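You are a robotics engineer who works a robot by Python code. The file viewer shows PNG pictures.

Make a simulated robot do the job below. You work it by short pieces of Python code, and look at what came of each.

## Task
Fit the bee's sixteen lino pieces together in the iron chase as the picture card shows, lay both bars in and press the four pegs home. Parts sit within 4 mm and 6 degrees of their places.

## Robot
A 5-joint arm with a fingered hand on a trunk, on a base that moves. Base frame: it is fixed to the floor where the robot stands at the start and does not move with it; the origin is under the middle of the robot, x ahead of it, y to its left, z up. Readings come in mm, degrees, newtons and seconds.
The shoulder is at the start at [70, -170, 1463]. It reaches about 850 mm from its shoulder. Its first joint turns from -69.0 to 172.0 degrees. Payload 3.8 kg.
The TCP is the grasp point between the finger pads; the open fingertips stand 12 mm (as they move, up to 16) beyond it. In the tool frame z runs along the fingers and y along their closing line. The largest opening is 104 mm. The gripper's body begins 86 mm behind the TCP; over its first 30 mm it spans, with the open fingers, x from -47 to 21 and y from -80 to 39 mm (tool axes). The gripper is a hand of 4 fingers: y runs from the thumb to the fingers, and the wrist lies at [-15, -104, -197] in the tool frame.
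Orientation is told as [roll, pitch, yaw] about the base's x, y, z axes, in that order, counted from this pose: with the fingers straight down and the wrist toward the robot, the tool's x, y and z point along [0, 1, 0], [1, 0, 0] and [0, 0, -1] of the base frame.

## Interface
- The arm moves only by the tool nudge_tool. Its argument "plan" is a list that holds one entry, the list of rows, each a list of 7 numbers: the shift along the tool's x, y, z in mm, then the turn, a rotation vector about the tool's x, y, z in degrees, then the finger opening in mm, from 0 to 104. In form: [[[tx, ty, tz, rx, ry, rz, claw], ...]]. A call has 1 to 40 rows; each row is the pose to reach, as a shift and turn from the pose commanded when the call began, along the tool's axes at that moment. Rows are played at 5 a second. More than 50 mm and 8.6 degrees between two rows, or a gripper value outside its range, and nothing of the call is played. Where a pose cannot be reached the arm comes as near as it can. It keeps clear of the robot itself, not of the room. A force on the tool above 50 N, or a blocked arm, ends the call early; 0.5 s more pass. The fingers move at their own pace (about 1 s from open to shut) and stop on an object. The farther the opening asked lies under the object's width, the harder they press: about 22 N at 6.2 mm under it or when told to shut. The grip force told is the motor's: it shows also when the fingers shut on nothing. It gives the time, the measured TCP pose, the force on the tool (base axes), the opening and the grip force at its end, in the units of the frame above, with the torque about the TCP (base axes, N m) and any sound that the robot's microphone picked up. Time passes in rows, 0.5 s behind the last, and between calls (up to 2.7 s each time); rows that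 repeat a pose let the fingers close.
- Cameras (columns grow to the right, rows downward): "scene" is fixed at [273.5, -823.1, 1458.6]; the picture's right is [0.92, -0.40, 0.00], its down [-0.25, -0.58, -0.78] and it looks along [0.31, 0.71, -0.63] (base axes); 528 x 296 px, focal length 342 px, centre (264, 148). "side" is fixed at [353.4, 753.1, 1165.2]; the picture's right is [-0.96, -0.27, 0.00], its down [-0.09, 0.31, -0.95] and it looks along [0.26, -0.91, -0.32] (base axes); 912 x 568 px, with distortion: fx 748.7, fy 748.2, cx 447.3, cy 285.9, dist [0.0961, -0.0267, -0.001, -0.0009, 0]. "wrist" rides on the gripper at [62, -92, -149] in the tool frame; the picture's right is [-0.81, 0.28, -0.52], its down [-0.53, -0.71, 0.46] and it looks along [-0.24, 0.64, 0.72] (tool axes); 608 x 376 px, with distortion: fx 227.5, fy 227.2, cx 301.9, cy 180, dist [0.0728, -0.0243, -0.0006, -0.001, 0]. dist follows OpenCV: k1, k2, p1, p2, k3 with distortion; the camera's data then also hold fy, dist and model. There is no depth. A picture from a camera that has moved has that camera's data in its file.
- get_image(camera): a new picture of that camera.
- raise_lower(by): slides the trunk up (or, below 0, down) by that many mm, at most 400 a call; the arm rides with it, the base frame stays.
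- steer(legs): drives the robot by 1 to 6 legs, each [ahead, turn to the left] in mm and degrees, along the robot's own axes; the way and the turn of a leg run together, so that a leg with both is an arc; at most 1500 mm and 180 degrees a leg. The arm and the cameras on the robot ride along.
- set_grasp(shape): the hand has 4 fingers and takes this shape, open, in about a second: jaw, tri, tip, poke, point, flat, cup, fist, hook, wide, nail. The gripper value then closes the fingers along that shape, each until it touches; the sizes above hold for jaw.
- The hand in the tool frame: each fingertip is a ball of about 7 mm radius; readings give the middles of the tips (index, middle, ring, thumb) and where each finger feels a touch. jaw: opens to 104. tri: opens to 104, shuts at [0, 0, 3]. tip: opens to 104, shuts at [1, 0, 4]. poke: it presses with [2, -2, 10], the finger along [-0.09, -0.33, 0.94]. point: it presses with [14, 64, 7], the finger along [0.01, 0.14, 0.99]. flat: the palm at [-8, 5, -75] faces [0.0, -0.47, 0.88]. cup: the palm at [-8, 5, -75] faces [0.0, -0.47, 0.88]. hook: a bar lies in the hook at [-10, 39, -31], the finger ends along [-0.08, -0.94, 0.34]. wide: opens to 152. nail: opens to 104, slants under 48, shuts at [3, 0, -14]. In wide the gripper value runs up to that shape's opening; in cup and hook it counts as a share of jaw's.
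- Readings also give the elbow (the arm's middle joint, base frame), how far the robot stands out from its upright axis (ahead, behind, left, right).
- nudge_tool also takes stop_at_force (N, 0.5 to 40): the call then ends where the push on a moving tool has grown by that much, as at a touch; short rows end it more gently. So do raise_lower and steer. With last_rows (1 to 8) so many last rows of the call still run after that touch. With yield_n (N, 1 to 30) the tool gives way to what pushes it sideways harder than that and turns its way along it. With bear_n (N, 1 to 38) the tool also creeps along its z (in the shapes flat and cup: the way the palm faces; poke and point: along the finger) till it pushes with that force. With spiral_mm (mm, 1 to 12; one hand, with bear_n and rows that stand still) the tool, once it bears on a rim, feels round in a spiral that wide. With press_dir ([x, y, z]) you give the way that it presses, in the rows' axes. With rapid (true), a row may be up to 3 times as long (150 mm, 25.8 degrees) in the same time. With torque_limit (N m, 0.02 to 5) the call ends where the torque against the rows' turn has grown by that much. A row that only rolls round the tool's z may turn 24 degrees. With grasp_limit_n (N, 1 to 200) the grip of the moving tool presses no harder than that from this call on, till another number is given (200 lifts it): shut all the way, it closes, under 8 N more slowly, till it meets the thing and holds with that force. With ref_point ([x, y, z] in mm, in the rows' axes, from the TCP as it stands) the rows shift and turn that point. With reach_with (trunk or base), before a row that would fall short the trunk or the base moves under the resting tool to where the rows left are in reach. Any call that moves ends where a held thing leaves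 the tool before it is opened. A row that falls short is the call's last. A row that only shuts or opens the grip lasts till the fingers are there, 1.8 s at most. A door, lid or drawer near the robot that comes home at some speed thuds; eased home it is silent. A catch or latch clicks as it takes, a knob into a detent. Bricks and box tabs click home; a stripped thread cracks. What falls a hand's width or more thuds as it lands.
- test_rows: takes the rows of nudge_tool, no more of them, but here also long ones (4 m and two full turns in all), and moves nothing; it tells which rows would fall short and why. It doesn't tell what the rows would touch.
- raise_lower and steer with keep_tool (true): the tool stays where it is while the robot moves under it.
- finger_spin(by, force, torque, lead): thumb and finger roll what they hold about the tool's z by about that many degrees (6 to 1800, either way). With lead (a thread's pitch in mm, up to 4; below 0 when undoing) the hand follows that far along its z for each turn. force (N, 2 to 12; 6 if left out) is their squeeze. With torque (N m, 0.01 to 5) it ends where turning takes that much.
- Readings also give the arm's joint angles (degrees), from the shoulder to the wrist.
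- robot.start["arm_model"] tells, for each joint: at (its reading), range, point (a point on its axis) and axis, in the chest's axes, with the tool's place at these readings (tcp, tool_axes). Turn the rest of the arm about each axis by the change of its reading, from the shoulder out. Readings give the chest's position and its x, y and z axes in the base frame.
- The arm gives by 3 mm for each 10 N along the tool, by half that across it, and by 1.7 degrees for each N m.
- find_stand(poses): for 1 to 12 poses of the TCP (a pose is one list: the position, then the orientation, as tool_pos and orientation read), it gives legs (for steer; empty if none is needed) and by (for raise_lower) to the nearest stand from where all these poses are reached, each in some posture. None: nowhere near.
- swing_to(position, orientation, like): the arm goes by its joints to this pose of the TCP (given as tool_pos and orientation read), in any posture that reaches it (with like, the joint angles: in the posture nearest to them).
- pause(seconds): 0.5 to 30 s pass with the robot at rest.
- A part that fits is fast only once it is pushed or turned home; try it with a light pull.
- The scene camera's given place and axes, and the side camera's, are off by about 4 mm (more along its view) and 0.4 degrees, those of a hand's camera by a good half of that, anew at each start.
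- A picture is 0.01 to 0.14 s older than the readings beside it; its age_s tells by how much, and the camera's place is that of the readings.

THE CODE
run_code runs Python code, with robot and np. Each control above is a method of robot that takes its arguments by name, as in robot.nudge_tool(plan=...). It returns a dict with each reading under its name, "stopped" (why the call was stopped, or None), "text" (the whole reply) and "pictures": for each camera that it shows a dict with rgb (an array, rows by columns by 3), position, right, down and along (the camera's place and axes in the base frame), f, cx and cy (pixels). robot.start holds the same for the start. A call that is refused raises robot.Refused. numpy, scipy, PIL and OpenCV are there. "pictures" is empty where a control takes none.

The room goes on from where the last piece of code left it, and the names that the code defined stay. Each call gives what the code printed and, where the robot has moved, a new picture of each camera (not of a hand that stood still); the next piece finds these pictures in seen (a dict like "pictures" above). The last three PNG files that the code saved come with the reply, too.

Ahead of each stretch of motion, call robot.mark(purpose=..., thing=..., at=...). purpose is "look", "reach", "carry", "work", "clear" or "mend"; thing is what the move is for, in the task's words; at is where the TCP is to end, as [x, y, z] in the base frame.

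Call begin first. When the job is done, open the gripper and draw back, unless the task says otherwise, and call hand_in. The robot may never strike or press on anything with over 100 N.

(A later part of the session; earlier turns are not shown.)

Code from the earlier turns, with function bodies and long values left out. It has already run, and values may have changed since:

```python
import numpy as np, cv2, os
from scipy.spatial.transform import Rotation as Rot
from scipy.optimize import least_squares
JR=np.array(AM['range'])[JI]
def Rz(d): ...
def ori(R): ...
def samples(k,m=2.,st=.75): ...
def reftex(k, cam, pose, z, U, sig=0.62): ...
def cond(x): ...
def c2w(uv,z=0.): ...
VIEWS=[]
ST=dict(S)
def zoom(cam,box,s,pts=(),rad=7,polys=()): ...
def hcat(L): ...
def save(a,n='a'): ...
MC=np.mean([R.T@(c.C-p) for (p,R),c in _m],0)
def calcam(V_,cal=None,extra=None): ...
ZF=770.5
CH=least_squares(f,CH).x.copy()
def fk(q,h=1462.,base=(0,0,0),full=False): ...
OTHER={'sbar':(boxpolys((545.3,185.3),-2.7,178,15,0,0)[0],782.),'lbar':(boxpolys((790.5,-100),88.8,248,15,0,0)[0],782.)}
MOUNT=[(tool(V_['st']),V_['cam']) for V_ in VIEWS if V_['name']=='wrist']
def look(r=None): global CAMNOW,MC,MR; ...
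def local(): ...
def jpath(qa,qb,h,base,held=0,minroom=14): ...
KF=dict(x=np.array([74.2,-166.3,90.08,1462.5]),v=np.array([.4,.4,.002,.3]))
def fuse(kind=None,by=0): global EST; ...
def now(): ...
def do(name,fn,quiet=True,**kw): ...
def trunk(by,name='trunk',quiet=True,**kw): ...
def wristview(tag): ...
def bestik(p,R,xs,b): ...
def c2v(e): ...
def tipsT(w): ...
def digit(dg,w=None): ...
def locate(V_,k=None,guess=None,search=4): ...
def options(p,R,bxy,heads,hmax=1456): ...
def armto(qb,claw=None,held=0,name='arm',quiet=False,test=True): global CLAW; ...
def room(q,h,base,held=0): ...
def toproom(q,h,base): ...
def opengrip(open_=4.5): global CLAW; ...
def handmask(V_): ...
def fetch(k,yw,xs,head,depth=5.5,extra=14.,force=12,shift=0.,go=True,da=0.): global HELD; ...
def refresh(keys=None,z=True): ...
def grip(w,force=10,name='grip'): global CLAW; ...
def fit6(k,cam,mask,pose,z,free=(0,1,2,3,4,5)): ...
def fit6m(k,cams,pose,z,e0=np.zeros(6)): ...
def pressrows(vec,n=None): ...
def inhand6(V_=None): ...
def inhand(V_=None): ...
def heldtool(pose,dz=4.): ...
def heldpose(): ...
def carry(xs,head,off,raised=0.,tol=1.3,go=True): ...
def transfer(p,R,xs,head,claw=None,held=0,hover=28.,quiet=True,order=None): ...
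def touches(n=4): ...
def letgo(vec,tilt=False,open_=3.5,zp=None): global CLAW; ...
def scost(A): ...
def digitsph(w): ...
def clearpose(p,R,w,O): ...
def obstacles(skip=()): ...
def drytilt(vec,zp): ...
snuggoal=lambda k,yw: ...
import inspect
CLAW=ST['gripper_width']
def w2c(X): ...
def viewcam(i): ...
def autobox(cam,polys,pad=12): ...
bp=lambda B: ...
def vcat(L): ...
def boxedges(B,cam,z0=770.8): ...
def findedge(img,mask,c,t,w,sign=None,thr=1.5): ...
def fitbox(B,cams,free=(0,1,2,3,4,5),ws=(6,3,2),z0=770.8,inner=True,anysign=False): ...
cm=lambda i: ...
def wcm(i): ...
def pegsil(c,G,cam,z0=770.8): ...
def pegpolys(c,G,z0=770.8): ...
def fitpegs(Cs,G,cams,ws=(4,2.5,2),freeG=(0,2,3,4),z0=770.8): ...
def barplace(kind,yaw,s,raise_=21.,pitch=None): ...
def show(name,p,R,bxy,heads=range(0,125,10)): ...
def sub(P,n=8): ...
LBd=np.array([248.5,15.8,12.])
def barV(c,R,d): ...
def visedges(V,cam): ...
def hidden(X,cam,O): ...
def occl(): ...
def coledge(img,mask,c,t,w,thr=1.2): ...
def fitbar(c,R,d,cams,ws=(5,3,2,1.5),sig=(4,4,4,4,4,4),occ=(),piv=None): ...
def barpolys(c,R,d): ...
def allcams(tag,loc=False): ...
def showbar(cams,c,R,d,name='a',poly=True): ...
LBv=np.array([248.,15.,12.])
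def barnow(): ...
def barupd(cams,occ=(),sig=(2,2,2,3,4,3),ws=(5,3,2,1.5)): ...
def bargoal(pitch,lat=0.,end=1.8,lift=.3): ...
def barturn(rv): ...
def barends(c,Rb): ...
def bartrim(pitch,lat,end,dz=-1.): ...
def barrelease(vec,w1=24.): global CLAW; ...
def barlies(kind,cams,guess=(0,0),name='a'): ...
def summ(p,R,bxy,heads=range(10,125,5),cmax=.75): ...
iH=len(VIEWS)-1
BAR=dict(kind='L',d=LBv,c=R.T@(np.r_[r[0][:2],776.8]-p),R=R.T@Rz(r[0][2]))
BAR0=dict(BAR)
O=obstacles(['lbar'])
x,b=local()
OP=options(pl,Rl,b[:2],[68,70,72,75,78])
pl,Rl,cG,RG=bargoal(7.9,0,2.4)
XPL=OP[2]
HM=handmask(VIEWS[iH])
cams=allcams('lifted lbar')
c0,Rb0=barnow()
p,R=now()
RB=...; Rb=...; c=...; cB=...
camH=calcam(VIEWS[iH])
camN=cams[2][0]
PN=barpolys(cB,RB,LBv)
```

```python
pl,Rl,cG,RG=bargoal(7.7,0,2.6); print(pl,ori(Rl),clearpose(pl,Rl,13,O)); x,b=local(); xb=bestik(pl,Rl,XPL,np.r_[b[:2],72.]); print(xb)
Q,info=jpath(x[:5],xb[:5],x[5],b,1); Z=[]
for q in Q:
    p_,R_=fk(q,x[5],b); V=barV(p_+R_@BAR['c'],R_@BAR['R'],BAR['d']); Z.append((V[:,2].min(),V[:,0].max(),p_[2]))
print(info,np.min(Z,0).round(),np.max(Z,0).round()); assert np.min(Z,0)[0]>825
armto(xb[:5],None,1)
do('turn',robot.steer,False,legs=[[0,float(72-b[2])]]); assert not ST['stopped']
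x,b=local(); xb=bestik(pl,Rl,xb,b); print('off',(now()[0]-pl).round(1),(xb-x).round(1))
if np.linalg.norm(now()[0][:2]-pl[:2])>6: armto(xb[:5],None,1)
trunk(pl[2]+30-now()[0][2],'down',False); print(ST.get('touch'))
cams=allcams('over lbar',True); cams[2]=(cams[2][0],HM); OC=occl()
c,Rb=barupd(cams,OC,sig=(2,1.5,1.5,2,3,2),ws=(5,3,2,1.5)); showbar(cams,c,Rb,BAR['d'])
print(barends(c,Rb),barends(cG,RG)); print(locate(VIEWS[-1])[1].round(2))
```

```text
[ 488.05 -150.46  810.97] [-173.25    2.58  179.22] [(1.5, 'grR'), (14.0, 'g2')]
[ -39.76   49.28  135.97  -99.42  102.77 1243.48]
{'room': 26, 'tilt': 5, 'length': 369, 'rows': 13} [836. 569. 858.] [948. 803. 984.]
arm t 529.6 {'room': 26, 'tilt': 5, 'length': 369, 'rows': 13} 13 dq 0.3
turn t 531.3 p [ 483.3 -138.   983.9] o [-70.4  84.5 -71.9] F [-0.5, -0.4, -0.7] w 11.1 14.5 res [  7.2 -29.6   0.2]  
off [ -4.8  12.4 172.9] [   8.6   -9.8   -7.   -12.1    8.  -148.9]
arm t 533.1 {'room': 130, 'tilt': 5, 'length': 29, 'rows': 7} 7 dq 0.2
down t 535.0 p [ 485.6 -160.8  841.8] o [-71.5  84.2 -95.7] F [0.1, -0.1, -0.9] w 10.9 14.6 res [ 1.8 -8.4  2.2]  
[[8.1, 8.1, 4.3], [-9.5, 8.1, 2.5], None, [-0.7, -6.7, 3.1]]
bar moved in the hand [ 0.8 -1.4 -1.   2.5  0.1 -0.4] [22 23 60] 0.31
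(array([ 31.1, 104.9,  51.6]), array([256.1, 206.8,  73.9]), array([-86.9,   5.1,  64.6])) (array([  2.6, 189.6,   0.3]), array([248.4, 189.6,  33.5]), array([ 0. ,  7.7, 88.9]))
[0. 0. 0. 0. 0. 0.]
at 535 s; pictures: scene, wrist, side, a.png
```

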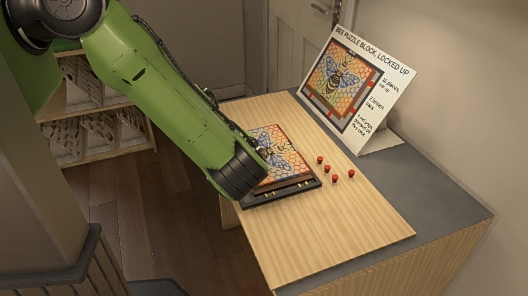

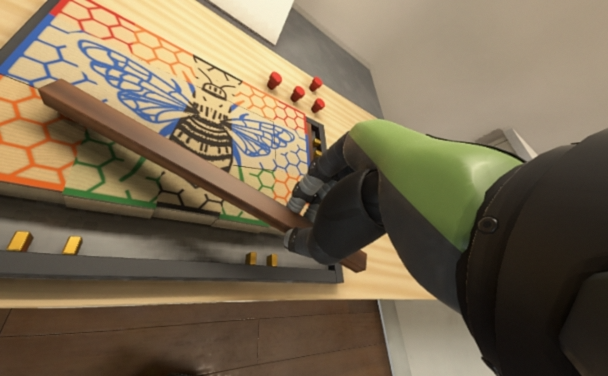

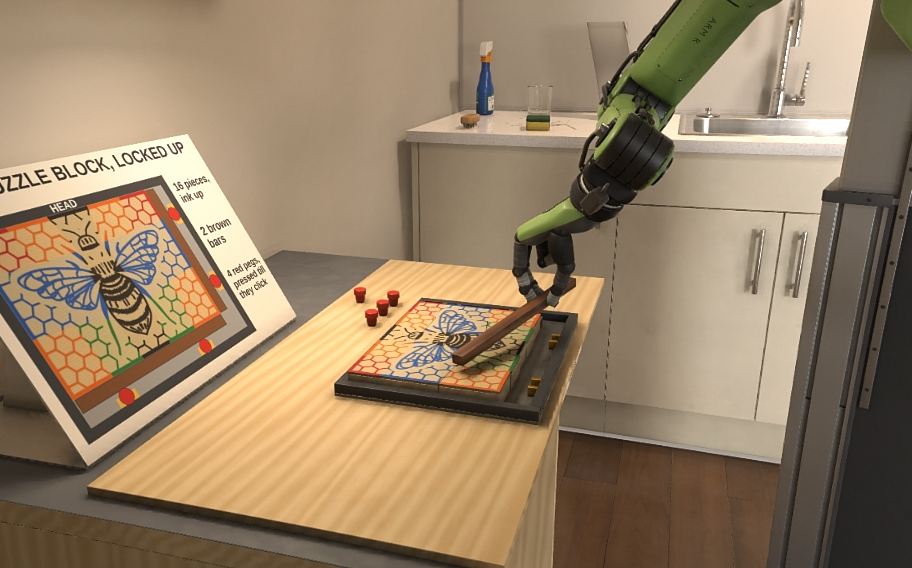

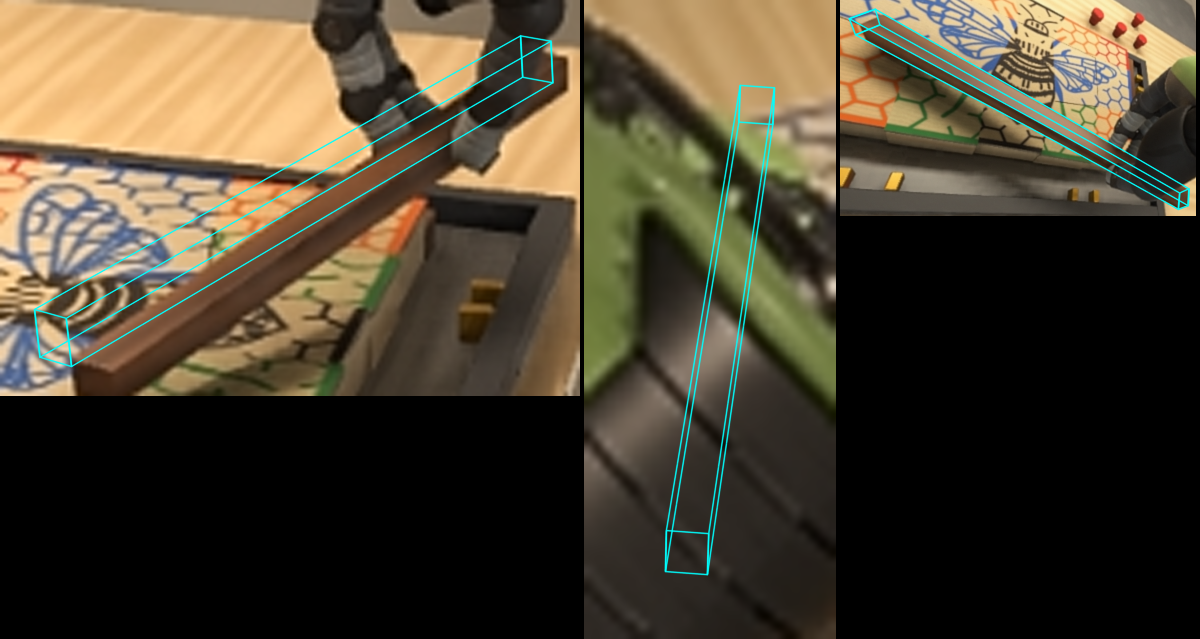

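```python
print(ST['tool_pos'],ST['orientation'],ST['robot x, y, heading'],ST['joint angles'],ST['wrist_force'])
import types
used=set()
for n,f in list(globals().items()):
    if isinstance(f,types.FunctionType) and f.__globals__ is globals():
        def walk(co):
            used.update(a for a in co.co_names if a in globals() and not callable(globals()[a]) and not isinstance(globals()[a],types.ModuleType))
            for c_ in co.co_consts:
                if isinstance(c_,types.CodeType): walk(c_)
        walk(f.__code__)
print(sorted(used))
```

```text
[487.6, -165.0, 840.3] [-4.8, -0.9, -23.0] [41.9, -245.8, 72.1] [-31.7, 39.8, 0.0, 128.9, 0.0, -110.9, 111.0] [0.1, -0.1, -0.9]
['A6_t', 'ALLOW', 'BAR', 'BASE', 'BF', 'CAL', 'CAMNOW', 'CEN', 'CH', 'CLAW', 'CN', 'CP', 'DIRECT', 'DZ', 'EST', 'G0', 'GAP', 'GP', 'HELD', 'HF', 'HIDE', 'Hc', 'JA', 'JI', 'JP', 'JR', 'KF', 'LBv', 'LOG', 'L_E', 'L_F', 'MC', 'MOUNT', 'MOVED', 'MR', 'NAME', 'OBS', 'OPT', 'ORDER', 'OTHER', 'PG', 'PLACED', 'PP', 'PP0', 'Q0', 'R', 'R0_', 'RA0', 'RB', 'RT0', 'S', 'SBv', 'SH', 'ST', 'T', 'TCP0', 'TEX', 'V', 'VIEWS', 'W_t', 'XTOP', 'ZF', 'ZSAFE', 'ZT', 'ZTOP', 'ZW', 'c0', 'r_', 'rng', 'robot', 'x']
at 535 s; pictures: none, as the robot has not moved
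```

```python
import dis
for n,f in list(globals().items()):
    if isinstance(f,types.FunctionType) and f.__globals__ is globals():
        g=set()
        def walk(co):
            g.update(i.argval for i in dis.get_instructions(co) if i.opname=='LOAD_GLOBAL')
            for c_ in co.co_consts:
                if isinstance(c_,types.CodeType): walk(c_)
        walk(f.__code__); g&={'GP','BF','c0','V','T','r_','x','R','RB','OP','H','Z','Q'}
        if g: print(n,g)
RB=np.array([[0,1,0],[1,0,0],[0,0,-1.]])
dev=[round(float(np.degrees(Rot.from_matrix((c_.R@R_)@(MOUNT[10][1].R@MOUNT[10][0][1]).T).magnitude())),1) for (p_,R_),c_ in MOUNT[-7:]]; print(dev)
MOUNT[:]=[m for m in MOUNT if np.degrees(Rot.from_matrix((m[1].R@m[0][1])@(MOUNT[10][1].R@MOUNT[10][0][1]).T).magnitude())<3]
look(); print(MC,len(MOUNT)); print(KF)
A=np.array(ST['chest axes']); KF['x'][:]=[ST['chest position'][0],ST['chest position'][1],np.degrees(np.arctan2(A[0,1],A[0,0])),ST['chest position'][2]]; KF['v'][:]=[1.,1.,.01,.6]
fuse(); print(KF,now()[0],ori(now()[1]),ST['res'],local())
BAR=dict(BAR0); barturn([0,3.,-.4]); BAR['c']=BAR['c']+[0,0,1.]
cams=allcams('over lbar',True); cams[2]=(cams[2][0],HM); print(locate(VIEWS[-1])[1].round(2))
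c,Rb=barupd([cams[0],cams[2]],OC,sig=(2,1.5,1.5,2,3,2),ws=(5,3,2,1.5)); showbar([cams[0],cams[2]],c,Rb,BAR['d']); print(barends(c,Rb),BAR['c'])
```

```text
Rori {'RB'}
ori {'RB'}
cardtex {'c0'}
mkpolys {'V'}
visedges {'BF'}
occl {'GP'}
[0.2, 0.3, 0.3, 178.7, 178.8, 178.7, 178.4]
[  61.42  -92.21 -148.92] 255
{'x': array([  48.46, -262.84,   75.17, 1298.54]), 'v': array([0.19, 0.19, 0.  , 0.16])}
{'x': array([  45.47, -246.9 ,   72.05, 1298.07]), 'v': array([0.48, 0.48, 0.01, 0.36])} [ 487.14 -166.01  840.53] [ -4.74  -1.03 -23.07] [ 1.3  1.3 -0.1] (array([ -31.7 ,   39.8 ,  128.9 , -110.9 ,  111.  , 1298.06]), array([  45.51, -246.96,   72.06]))
[-0.25  2.53  1.1   0.08 -0.06 -0.  ]
bar moved in the hand [ 0.1  0.2  0.6  2.9 -0.3 -0.3] [60 58] 0.15
(array([ 31.9, 121.8,  32.1]), array([259. , 216.2,  63.6]), array([ 1.7,  7.3, 66.4])) [58.51  0.03  7.15]
at 535 s; pictures: a.png
```

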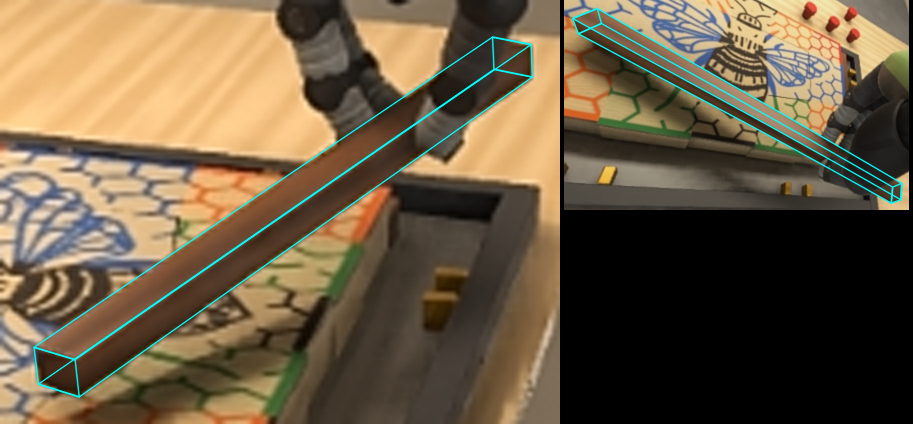

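```python
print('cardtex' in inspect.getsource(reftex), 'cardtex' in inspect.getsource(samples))
pl,Rl,cG,RG=bargoal(7.7,0,2.6); print(pl,ori(Rl),clearpose(pl,Rl,13,O)); x,b=local(); xb=bestik(pl,Rl,XPL,b); print(xb)
Q,info=jpath(x[:5],xb[:5],x[5],b,1); Z=[]
for q in Q:
    p_,R_=fk(q,x[5],b); V_=barV(p_+R_@BAR['c'],R_@BAR['R'],BAR['d']); Z.append((V_[:,2].min(),p_[2]))
print(info,np.round(Z).tolist()); assert np.min(Z,0)[0]>805
robot.mark(purpose='mend',thing='bring the long bar into line with its channel',at=pl.round().tolist())
armto(xb[:5],None,1)
robot.mark(purpose='carry',thing='the long bar',at=pl.round().tolist())
trunk(pl[2]+27-now()[0][2],'down',False); print(ST.get('touch'))
cams=allcams('over lbar',True); cams[2]=(cams[2][0],HM)
c,Rb=barupd(cams,OC,sig=(2,1.5,1.5,2,3,2),ws=(4,3,2,1.5)); showbar(cams,c,Rb,BAR['d'])
print(barends(c,Rb),barends(cG,RG)); print(locate(VIEWS[-1])[1].round(2))
```

```text
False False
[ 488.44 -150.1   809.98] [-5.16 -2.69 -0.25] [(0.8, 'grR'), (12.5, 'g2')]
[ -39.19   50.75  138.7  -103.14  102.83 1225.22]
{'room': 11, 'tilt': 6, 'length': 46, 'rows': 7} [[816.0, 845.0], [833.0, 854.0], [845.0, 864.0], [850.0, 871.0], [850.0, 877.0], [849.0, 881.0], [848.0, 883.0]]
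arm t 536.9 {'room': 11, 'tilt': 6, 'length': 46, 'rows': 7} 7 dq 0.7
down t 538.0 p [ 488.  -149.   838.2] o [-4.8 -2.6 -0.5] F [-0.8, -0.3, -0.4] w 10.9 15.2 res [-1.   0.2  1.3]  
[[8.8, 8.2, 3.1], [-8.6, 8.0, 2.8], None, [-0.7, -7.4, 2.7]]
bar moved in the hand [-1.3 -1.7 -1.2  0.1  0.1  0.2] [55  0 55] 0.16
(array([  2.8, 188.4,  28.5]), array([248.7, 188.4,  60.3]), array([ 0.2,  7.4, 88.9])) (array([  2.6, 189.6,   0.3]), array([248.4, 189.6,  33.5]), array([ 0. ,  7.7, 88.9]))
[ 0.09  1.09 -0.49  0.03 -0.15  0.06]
at 538 s; pictures: scene, wrist, side, a.png
```

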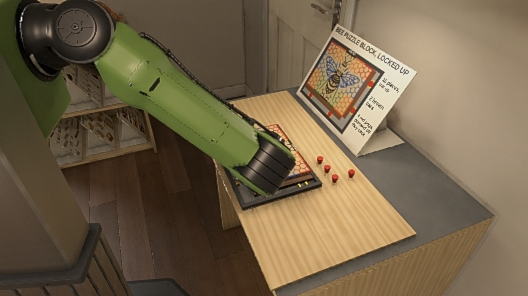

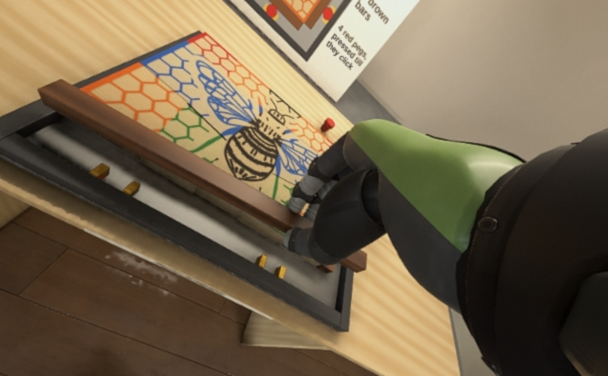

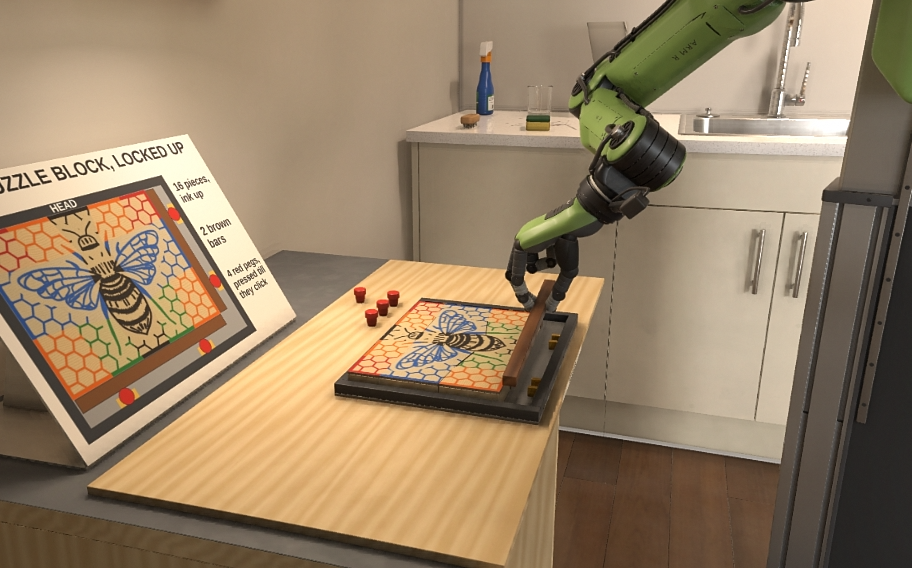

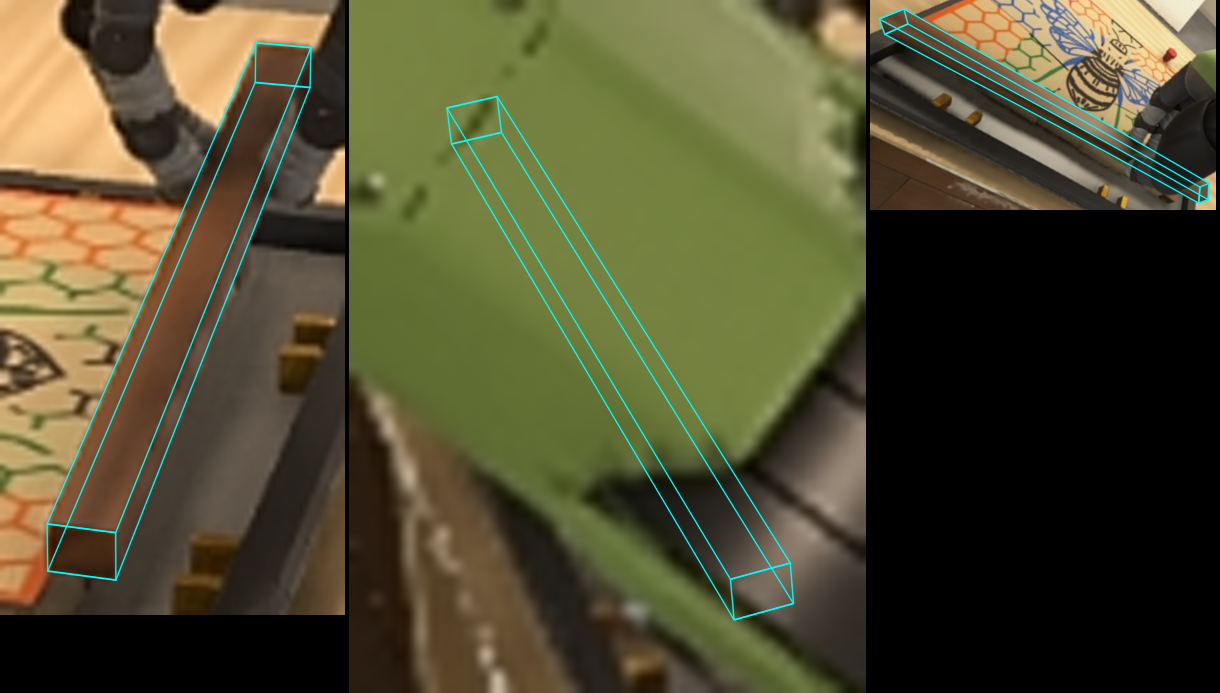

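```python
q=bartrim(7.6,.7,2.8); armto(q,name='trim',test=False,quiet=True,held=1)
cams=allcams('over lbar',True); cams=[cams[0],(cams[2][0],HM)]; c,Rb=barupd(cams,OC,sig=(1,1,1,2,2,2),ws=(3,2,1.5)); print(barends(c,Rb),now()[0]); showbar(cams,c,Rb,BAR['d'])
```

```text
trim to (array([  2.8, 190.3,  28.2]), array([248.6, 190.3,  61. ]), array([ 0.4,  7.6, 88.9])) [-1.9  0.1  0.4]
bar moved in the hand [ 0.4  0.1  0.8 -0.7 -0.  -0.1] [57 52] 0.18
(array([  3.5, 190.2,  26.7]), array([249.2, 190.2,  60.8]), array([-0.2,  7.9, 88.9])) [ 486.14 -149.97  837.35]
at 539 s; pictures: scene, wrist, side, a.png
```

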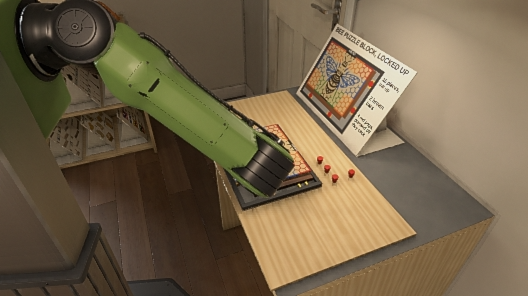

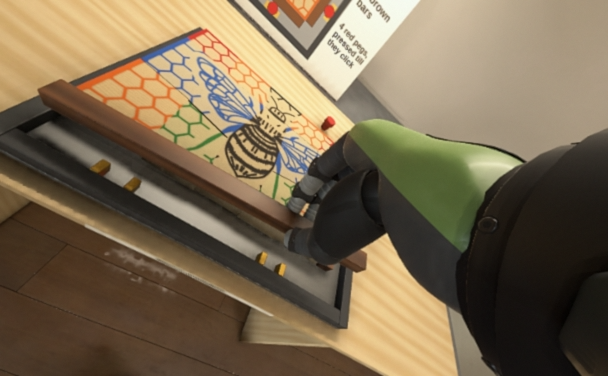

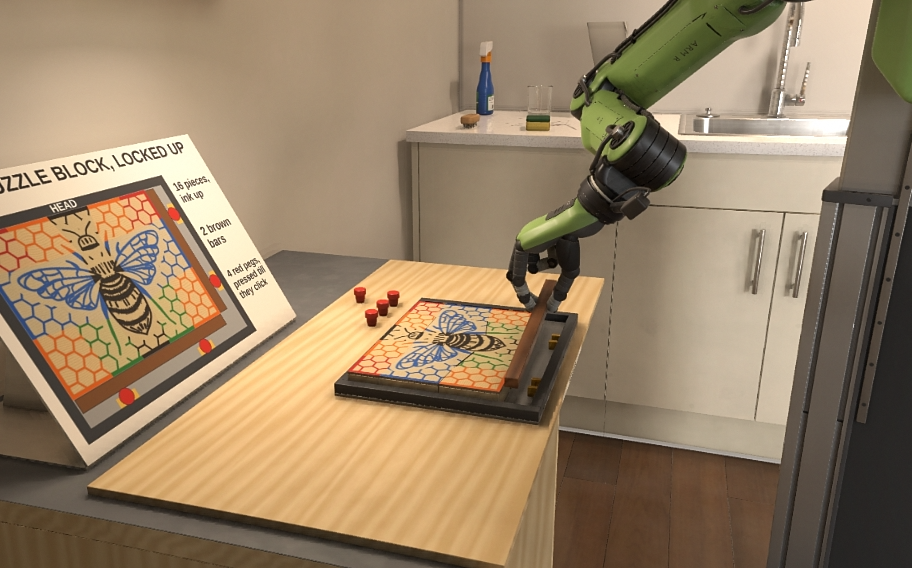

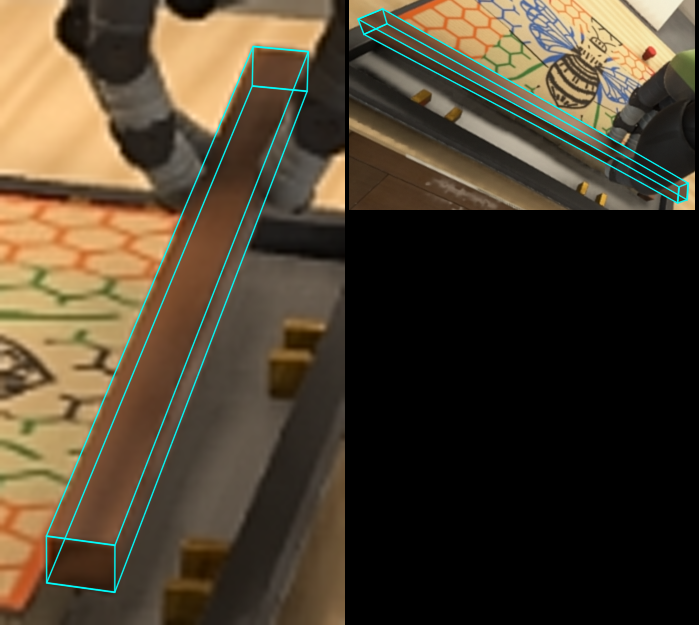

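```python
trunk(-27.5,'set down',False,stop_at_force=2.5); print(ST.get('touch'))
cams=allcams('down lbar',True); cams=[cams[0],(cams[2][0],HM)]; c,Rb=barupd(cams,OC,sig=(1,1,1,2,2,2),ws=(3,2,1.5)); print(barends(c,Rb),clearpose(*now(),13,O)); showbar(cams,c,Rb,BAR['d'])
```

```text
set down t 541.0 p [ 486.9 -149.9  809.9] o [-5.2 -2.4 -0.5] F [-0.3, -0.3, -0.6] w 10.9 15.2 res [0.6 0.1 0. ]  
[[8.0, 7.6, 3.6], [-8.3, 6.8, 2.5], None, [-1.2, -7.0, 3.0]]
bar moved in the hand [0.  0.3 0.1 0.6 0.1 0.1] [40 50] 0.17
(array([  3.4, 189.9,  -0.5]), array([249.1, 189.8,  33.4]), array([ 0.3,  7.9, 89. ])) [(0.7, 'grR'), (12.6, 'g2')]
at 541 s; pictures: scene, wrist, side, a.png
```

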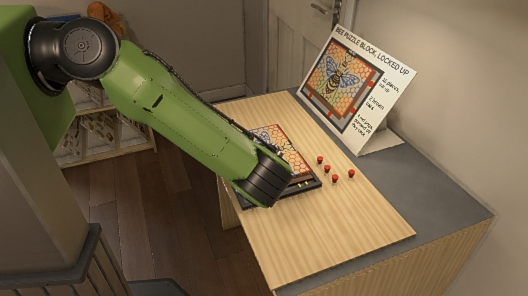

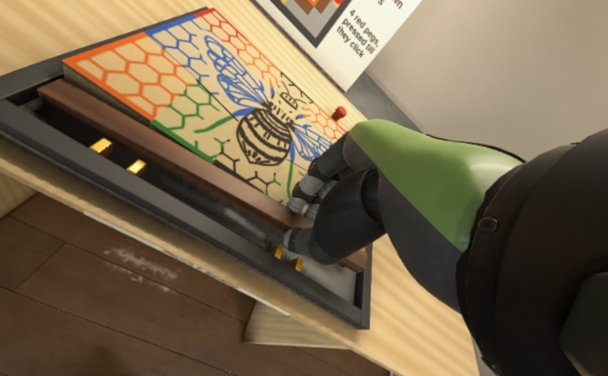

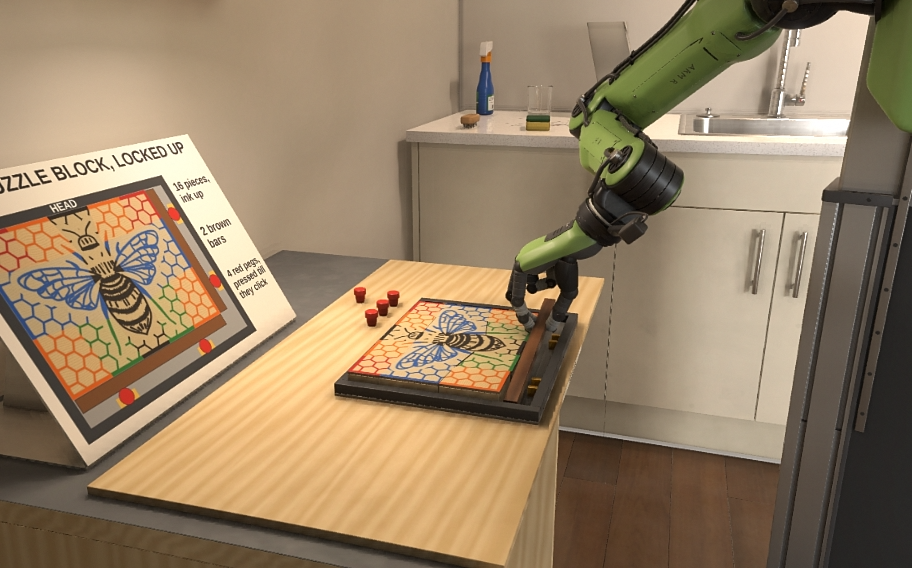

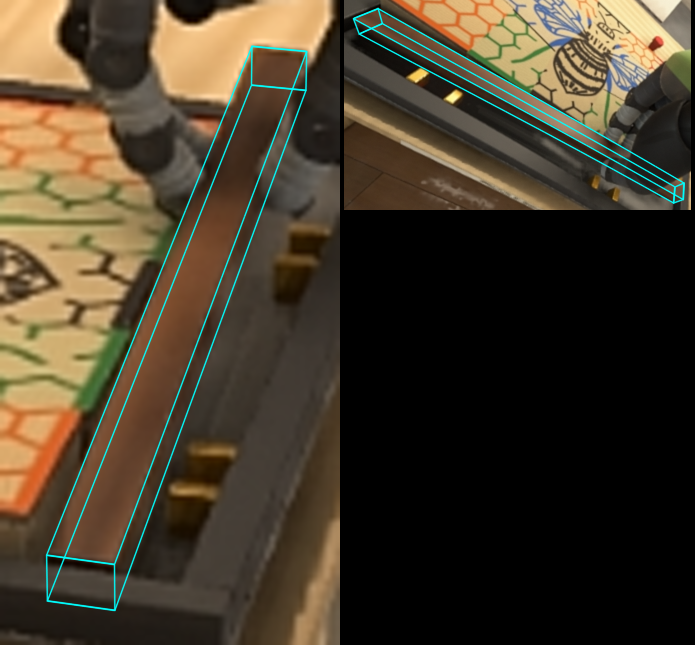

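```python
src=inspect.getsource(barrelease).replace("[CLAW,CLAW,CLAW,8,12,15.5,19,w1]","[CLAW,CLAW,CLAW,11.5,15,18.5,22,w1]"); exec(src)
barrelease((-2.6,-.7),26.)
cams=allcams('laid lbar',True); LBP=barlies('L',[cams[0],cams[2]],(0,1))
```

```text
to (array([  0.8, 189.2,  -0.5]), array([246.5, 189.1,  33.4]), array([ 0.2,  7.9, 89. ])) [ 0.7  2.6 -0. ]
release t 543.4 p [ 487.2 -147.4  810.1] o [-5.2 -2.4 -0.5] F [-0.3, -1.0, 0.3] w 26.2 0.2 res [-0.2  0.2  0.1]  
L centre [124.6 189.4] height 0.9 turns [-6.   0.1 -0.7] [38 26] 0.52
at 543 s; pictures: scene, wrist, side, a.png
```

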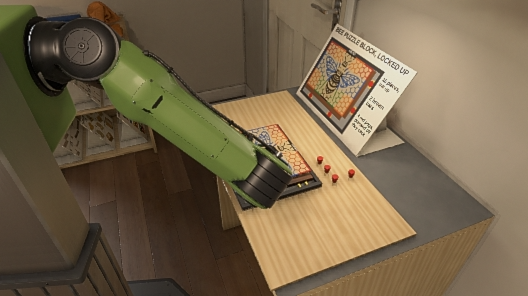

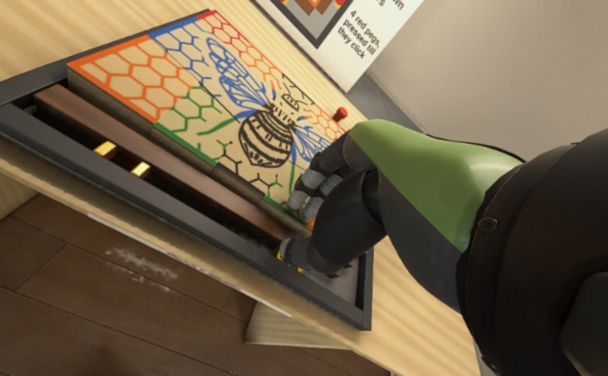

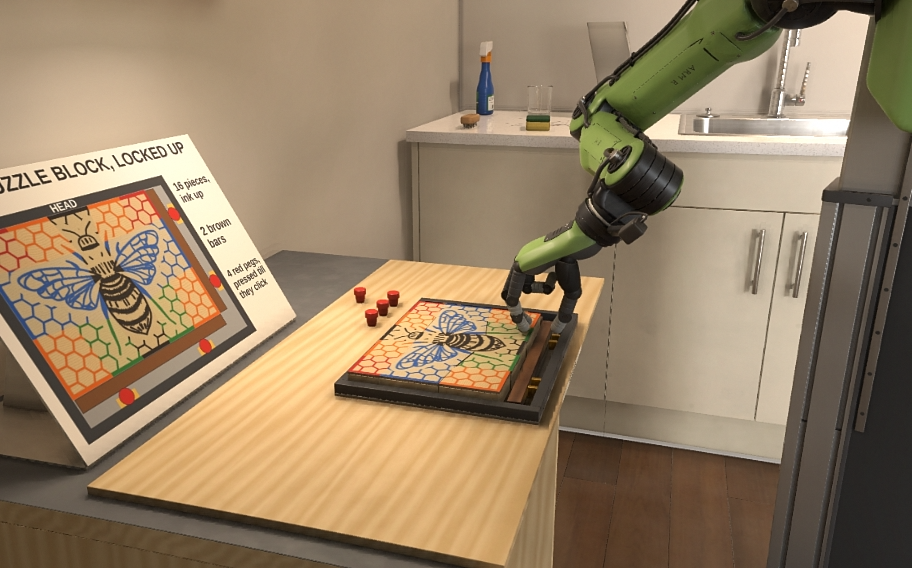

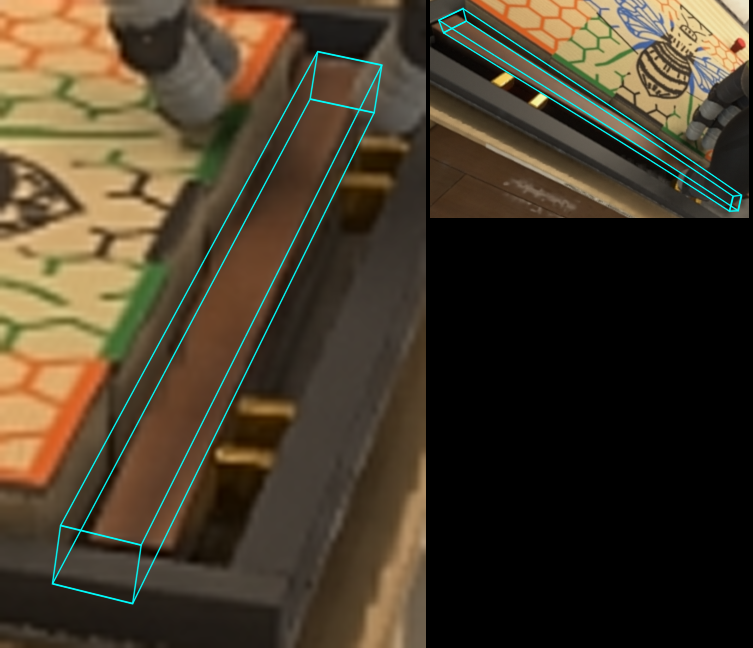

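```python
cc=[cams[0],cams[2]]
for dv,dth in((3,0),(4,1),(5,0),(3,1.5),(2,2)):
    c=c2w(np.array((125.,188.+dv)),ZF+6); Rb=Rz(CH[2]+90+dth); (c,Rb),x_,n,res=fitbar(c,Rb,LBv,cc,(3,2,1.5),(3,3,.5,1,.3,2),OC); print(dv,dth,barends(c,Rb),n,round(res,2))
    if (dv,dth)==(4,1): LBP=(c,Rb)
P=barpolys(*LBP,LBv)
save(hcat([zoom(cc[0][0],(490,310,585,415),8),zoom(cc[0][0],(490,310,585,415),8,polys=P)]),'a'); save(vcat([zoom(cc[1][0],(20,70,360,290),3),zoom(cc[1][0],(20,70,360,290),3,polys=P)]),'b')
```

```text
3 0 (array([  0.5, 193.5,  -1.7]), array([248.4, 188.4,  -0.9]), array([ 0.1,  0.2, 90.1])) [40 19] 0.2
4 1 (array([  1.3, 194.1,  -0.5]), array([249.2, 188.8,  -0.4]), array([ 1.3,  0. , 90.2])) [50 39] 0.15
5 0 (array([  1.2, 194.1,  -0.6]), array([249.2, 188.8,  -0.4]), array([ 1.3,  0.1, 90.2])) [53 39] 0.17
3 1.5 (array([  1.2, 194.1,  -0.7]), array([249.2, 188.8,  -0.4]), array([ 1.3,  0.1, 90.2])) [53 39] 0.16
2 2 (array([ -0.6, 193.9,  -1.2]), array([247.4, 188.7,  -0.5]), array([ 1.5,  0.2, 90.1])) [50 35] 0.19
at 543 s; pictures: a.png, b.png
```

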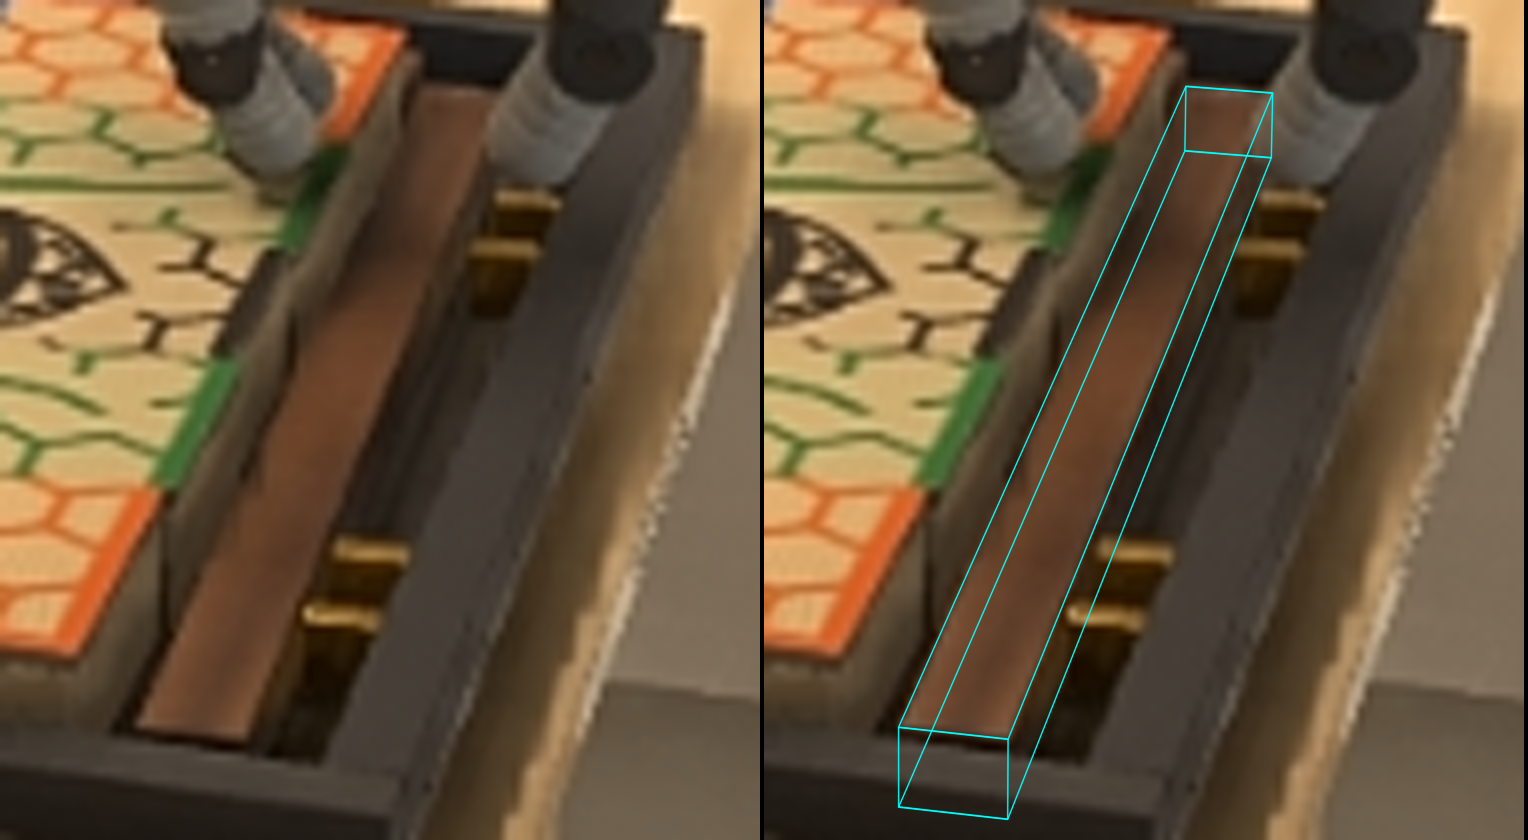

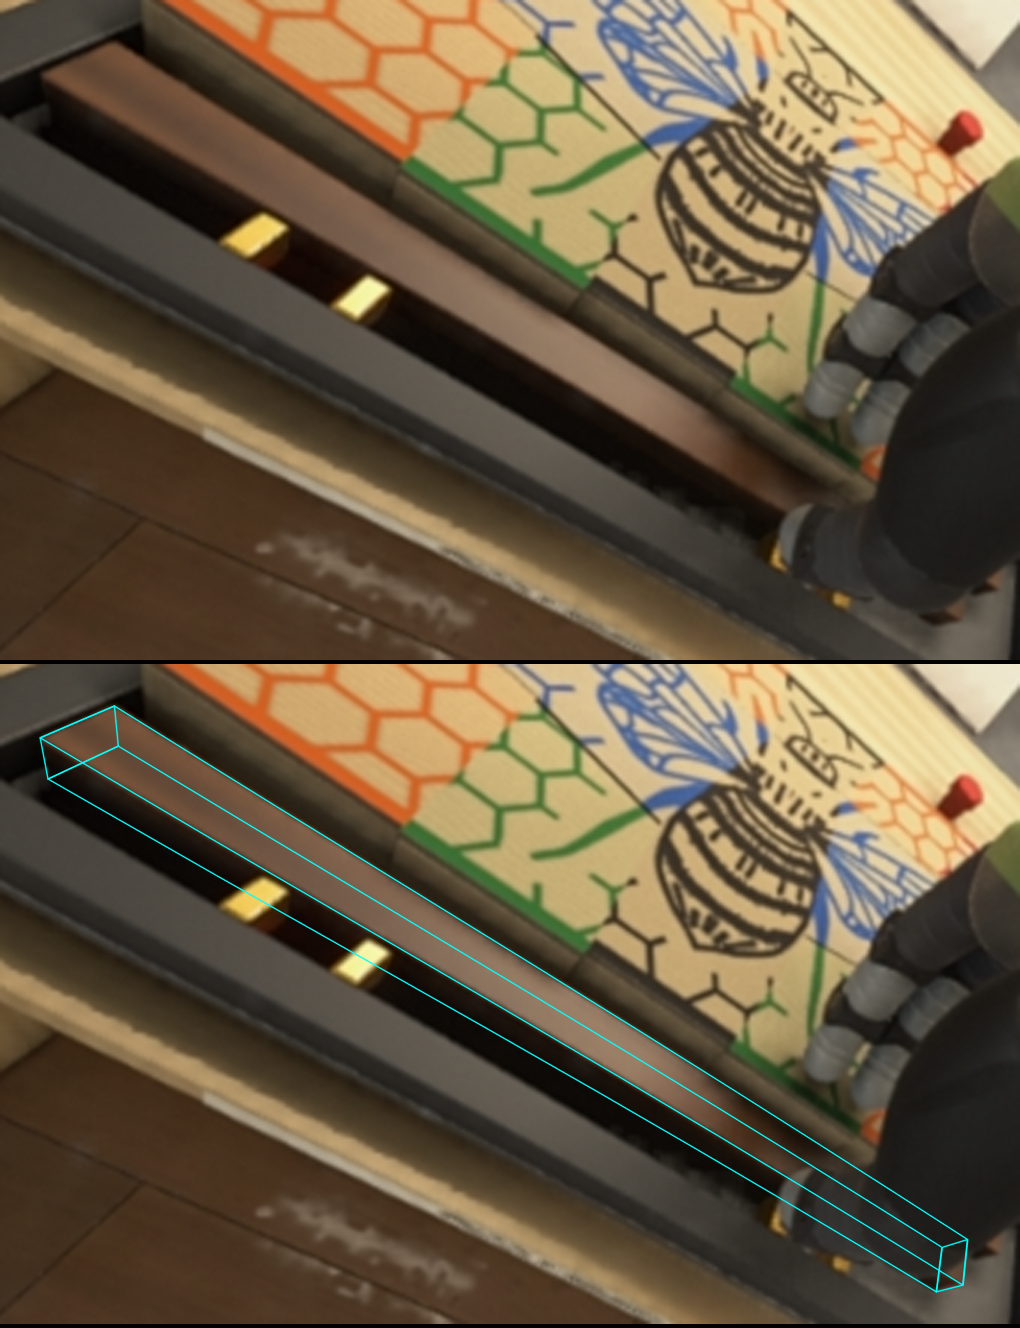

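```python
OTHER['lbar']=(barV(*LBP,LBd)[4:],ZF+12); O=obstacles(['lbar']); x,b=local(); print(x,b,JR)
def thumbpose(uvz,w,x0,b,zf,wq=.06,hfix=None):
    P=c2w(np.array(uvz[:2],float),uvz[2]); T=tipsT(w)
    def f(y):
        h=y[5] if hfix is None else hfix; p,R=fk(y[:5],h,b); X=p+T@R.T; return np.r_[5*(X[2]-P),3*np.minimum(X[:2,2]-zf,0),wq*(y[:5]-x0[:5]),.01*(y[5]-x0[5]),8*R[:2,2],np.maximum(y[2]-137,0),.3*min(room(y[:5],h,b)+25,0)]
    r=least_squares(f,x0,bounds=(np.r_[JR[:,0]+3,900],np.r_[JR[:,1]-3,1480])); return r.x,r.cost
for w in(26,50,70):
  for x0 in(x,np.r_[-50,80,125,-30,80,1250],np.r_[-40,50,130,-70,80,1280]):
    y,c_=thumbpose((88,205.5,790.5),w,x0,b,808.5); p,R=fk(y[:5],y[5],b); print(w,y.round(),round(c_,1),ori(R).round(),clearpose(p,R,w,O),round(cond(y),2),round(room(y[:5],y[5],b)))
```

```text
[ -38.2    49.8   138.6  -103.8   101.7  1225.54] [  45.47 -246.16   72.01] [[ -66.  170.]
 [ -23.  147.]
 [   2.  144.]
 [-115.  115.]
 [-172.  172.]]
26 [ -38.   65.  141.  -78.   84. 1171.] 835.6 [-3. -8. 40.] [(-3.7, 'grL'), (4.7, 'wB')] 0.99 -16
26 [ -45.   59.  101.   19.   41. 1269.] 15.8 [ -1. -27. 101.] [(16.5, 'g1'), (1.0, 'wB')] 0.21 -27
26 [ -42.   48.   99.   12.   37. 1303.] 24.2 [ -1. -27.  90.] [(13.5, 'grL'), (1.0, 'wB')] 0.2 -27
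50 [ -37.   66.  141.  -79.   86. 1161.] 275.1 [ -3. -10.  38.] [(-0.8, 'obL'), (3.3, 'wB')] 0.97 -17
50 [ -46.   63.  112.   -5.   51. 1261.] 6.2 [  0. -17.  91.] [(15.7, 'obL'), (0.9, 'wB')] 0.22 -20
50 [ -41.   51.  111.  -14.   46. 1289.] 11.2 [ -1. -17.  80.] [(7.1, 'obL'), (0.9, 'wB')] 0.27 -20
70 [ -36.   67.  141.  -81.   89. 1153.] 22.4 [ -2. -12.  36.] [(2.6, 'obL'), (1.4, 'wB')] 0.94 -17
70 [ -45.   67.  117.  -17.   59. 1245.] 3.1 [  0. -13.  84.] [(8.5, 'obL'), (0.9, 'wB')] 0.28 -18
70 [ -39.   54.  118.  -29.   53. 1267.] 6.2 [ -1. -13.  72.] [(3.5, 'obL'), (0.9, 'wB')] 0.47 -18
at 543 s; pictures: none, as the robot has not moved
```

```python
y,c_=thumbpose((88,206.2,792.),CLAW,np.r_[-48,66,118,0,55,1250],b,801.); pT,RT_=fk(y[:5],y[5],b); print(y.round(),c_,ori(RT_).round(1),clearpose(pT,RT_,CLAW,O),cond(y))
hT=max(x[5]+840-now()[0][2],y[5]+840-pT[2]); Q,info=jpath(x[:5],y[:5],hT,b); print(hT,info,[fk(q,hT,b)[0].round().tolist() for q in Q[::2]])
assert info['room']>8
robot.mark(purpose='mend',thing="push the long bar's left end against the pieces",at=pT.round().tolist())
trunk(hT-x[5],'up',True); armto(y[:5]); trunk(803-digit('T')[2],'down',False)
V_=wristview('over lbar gap'); cam,e,_=locate(V_); print(e.round(2),w2c(digit('T')+np.r_[e[:2],0]),digit('T'),ST['fingertips'])
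cams=allcams('over gap',True); LBP=barlies('L',cams,(0,3.4))
```

```text
[ -49.   69.  113.   -4.   51. 1256.] 1.8919459773241696 [ -1.3 -13.5  96.3] [(8.0, 'g1'), (1.5, 'wB')] 0.21911281088656728
1295.5190927945805 {'room': 18, 'tilt': 14, 'length': 124, 'rows': 17} [[488.0, -144.0, 879.0], [487.0, -130.0, 872.0], [485.0, -112.0, 864.0], [481.0, -95.0, 855.0], [476.0, -79.0, 847.0], [472.0, -64.0, 840.0], [470.0, -51.0, 837.0], [470.0, -41.0, 837.0], [471.0, -36.0, 840.0]]
arm t 548.6 {'room': 18, 'tilt': 14, 'length': 123, 'rows': 17} 17 dq 0.2
down t 549.6 p [471.2 -34.8 812.4] o [ -1.5 -13.5  96.4] F [-0.1, 0.1, -0.4] w 26.5 0.1 res [ 0.3 -0.1  0.2]  
[ 0.54  0.61 -0.08 -0.    0.03  0.04] [ 86.03 205.85] [473.23 -54.14 804.37] [[8.3, 19.8, 4.0], [-8.3, 20.3, 3.1], [-24.9, -6.5, -55.1], [0.3, -20.4, 3.4]]
L centre [124.7 189.3] height -1.5 turns [-18.6  -0.    1. ] [25 59  8] 0.44
at 550 s; pictures: scene, wrist, side, a.png
```

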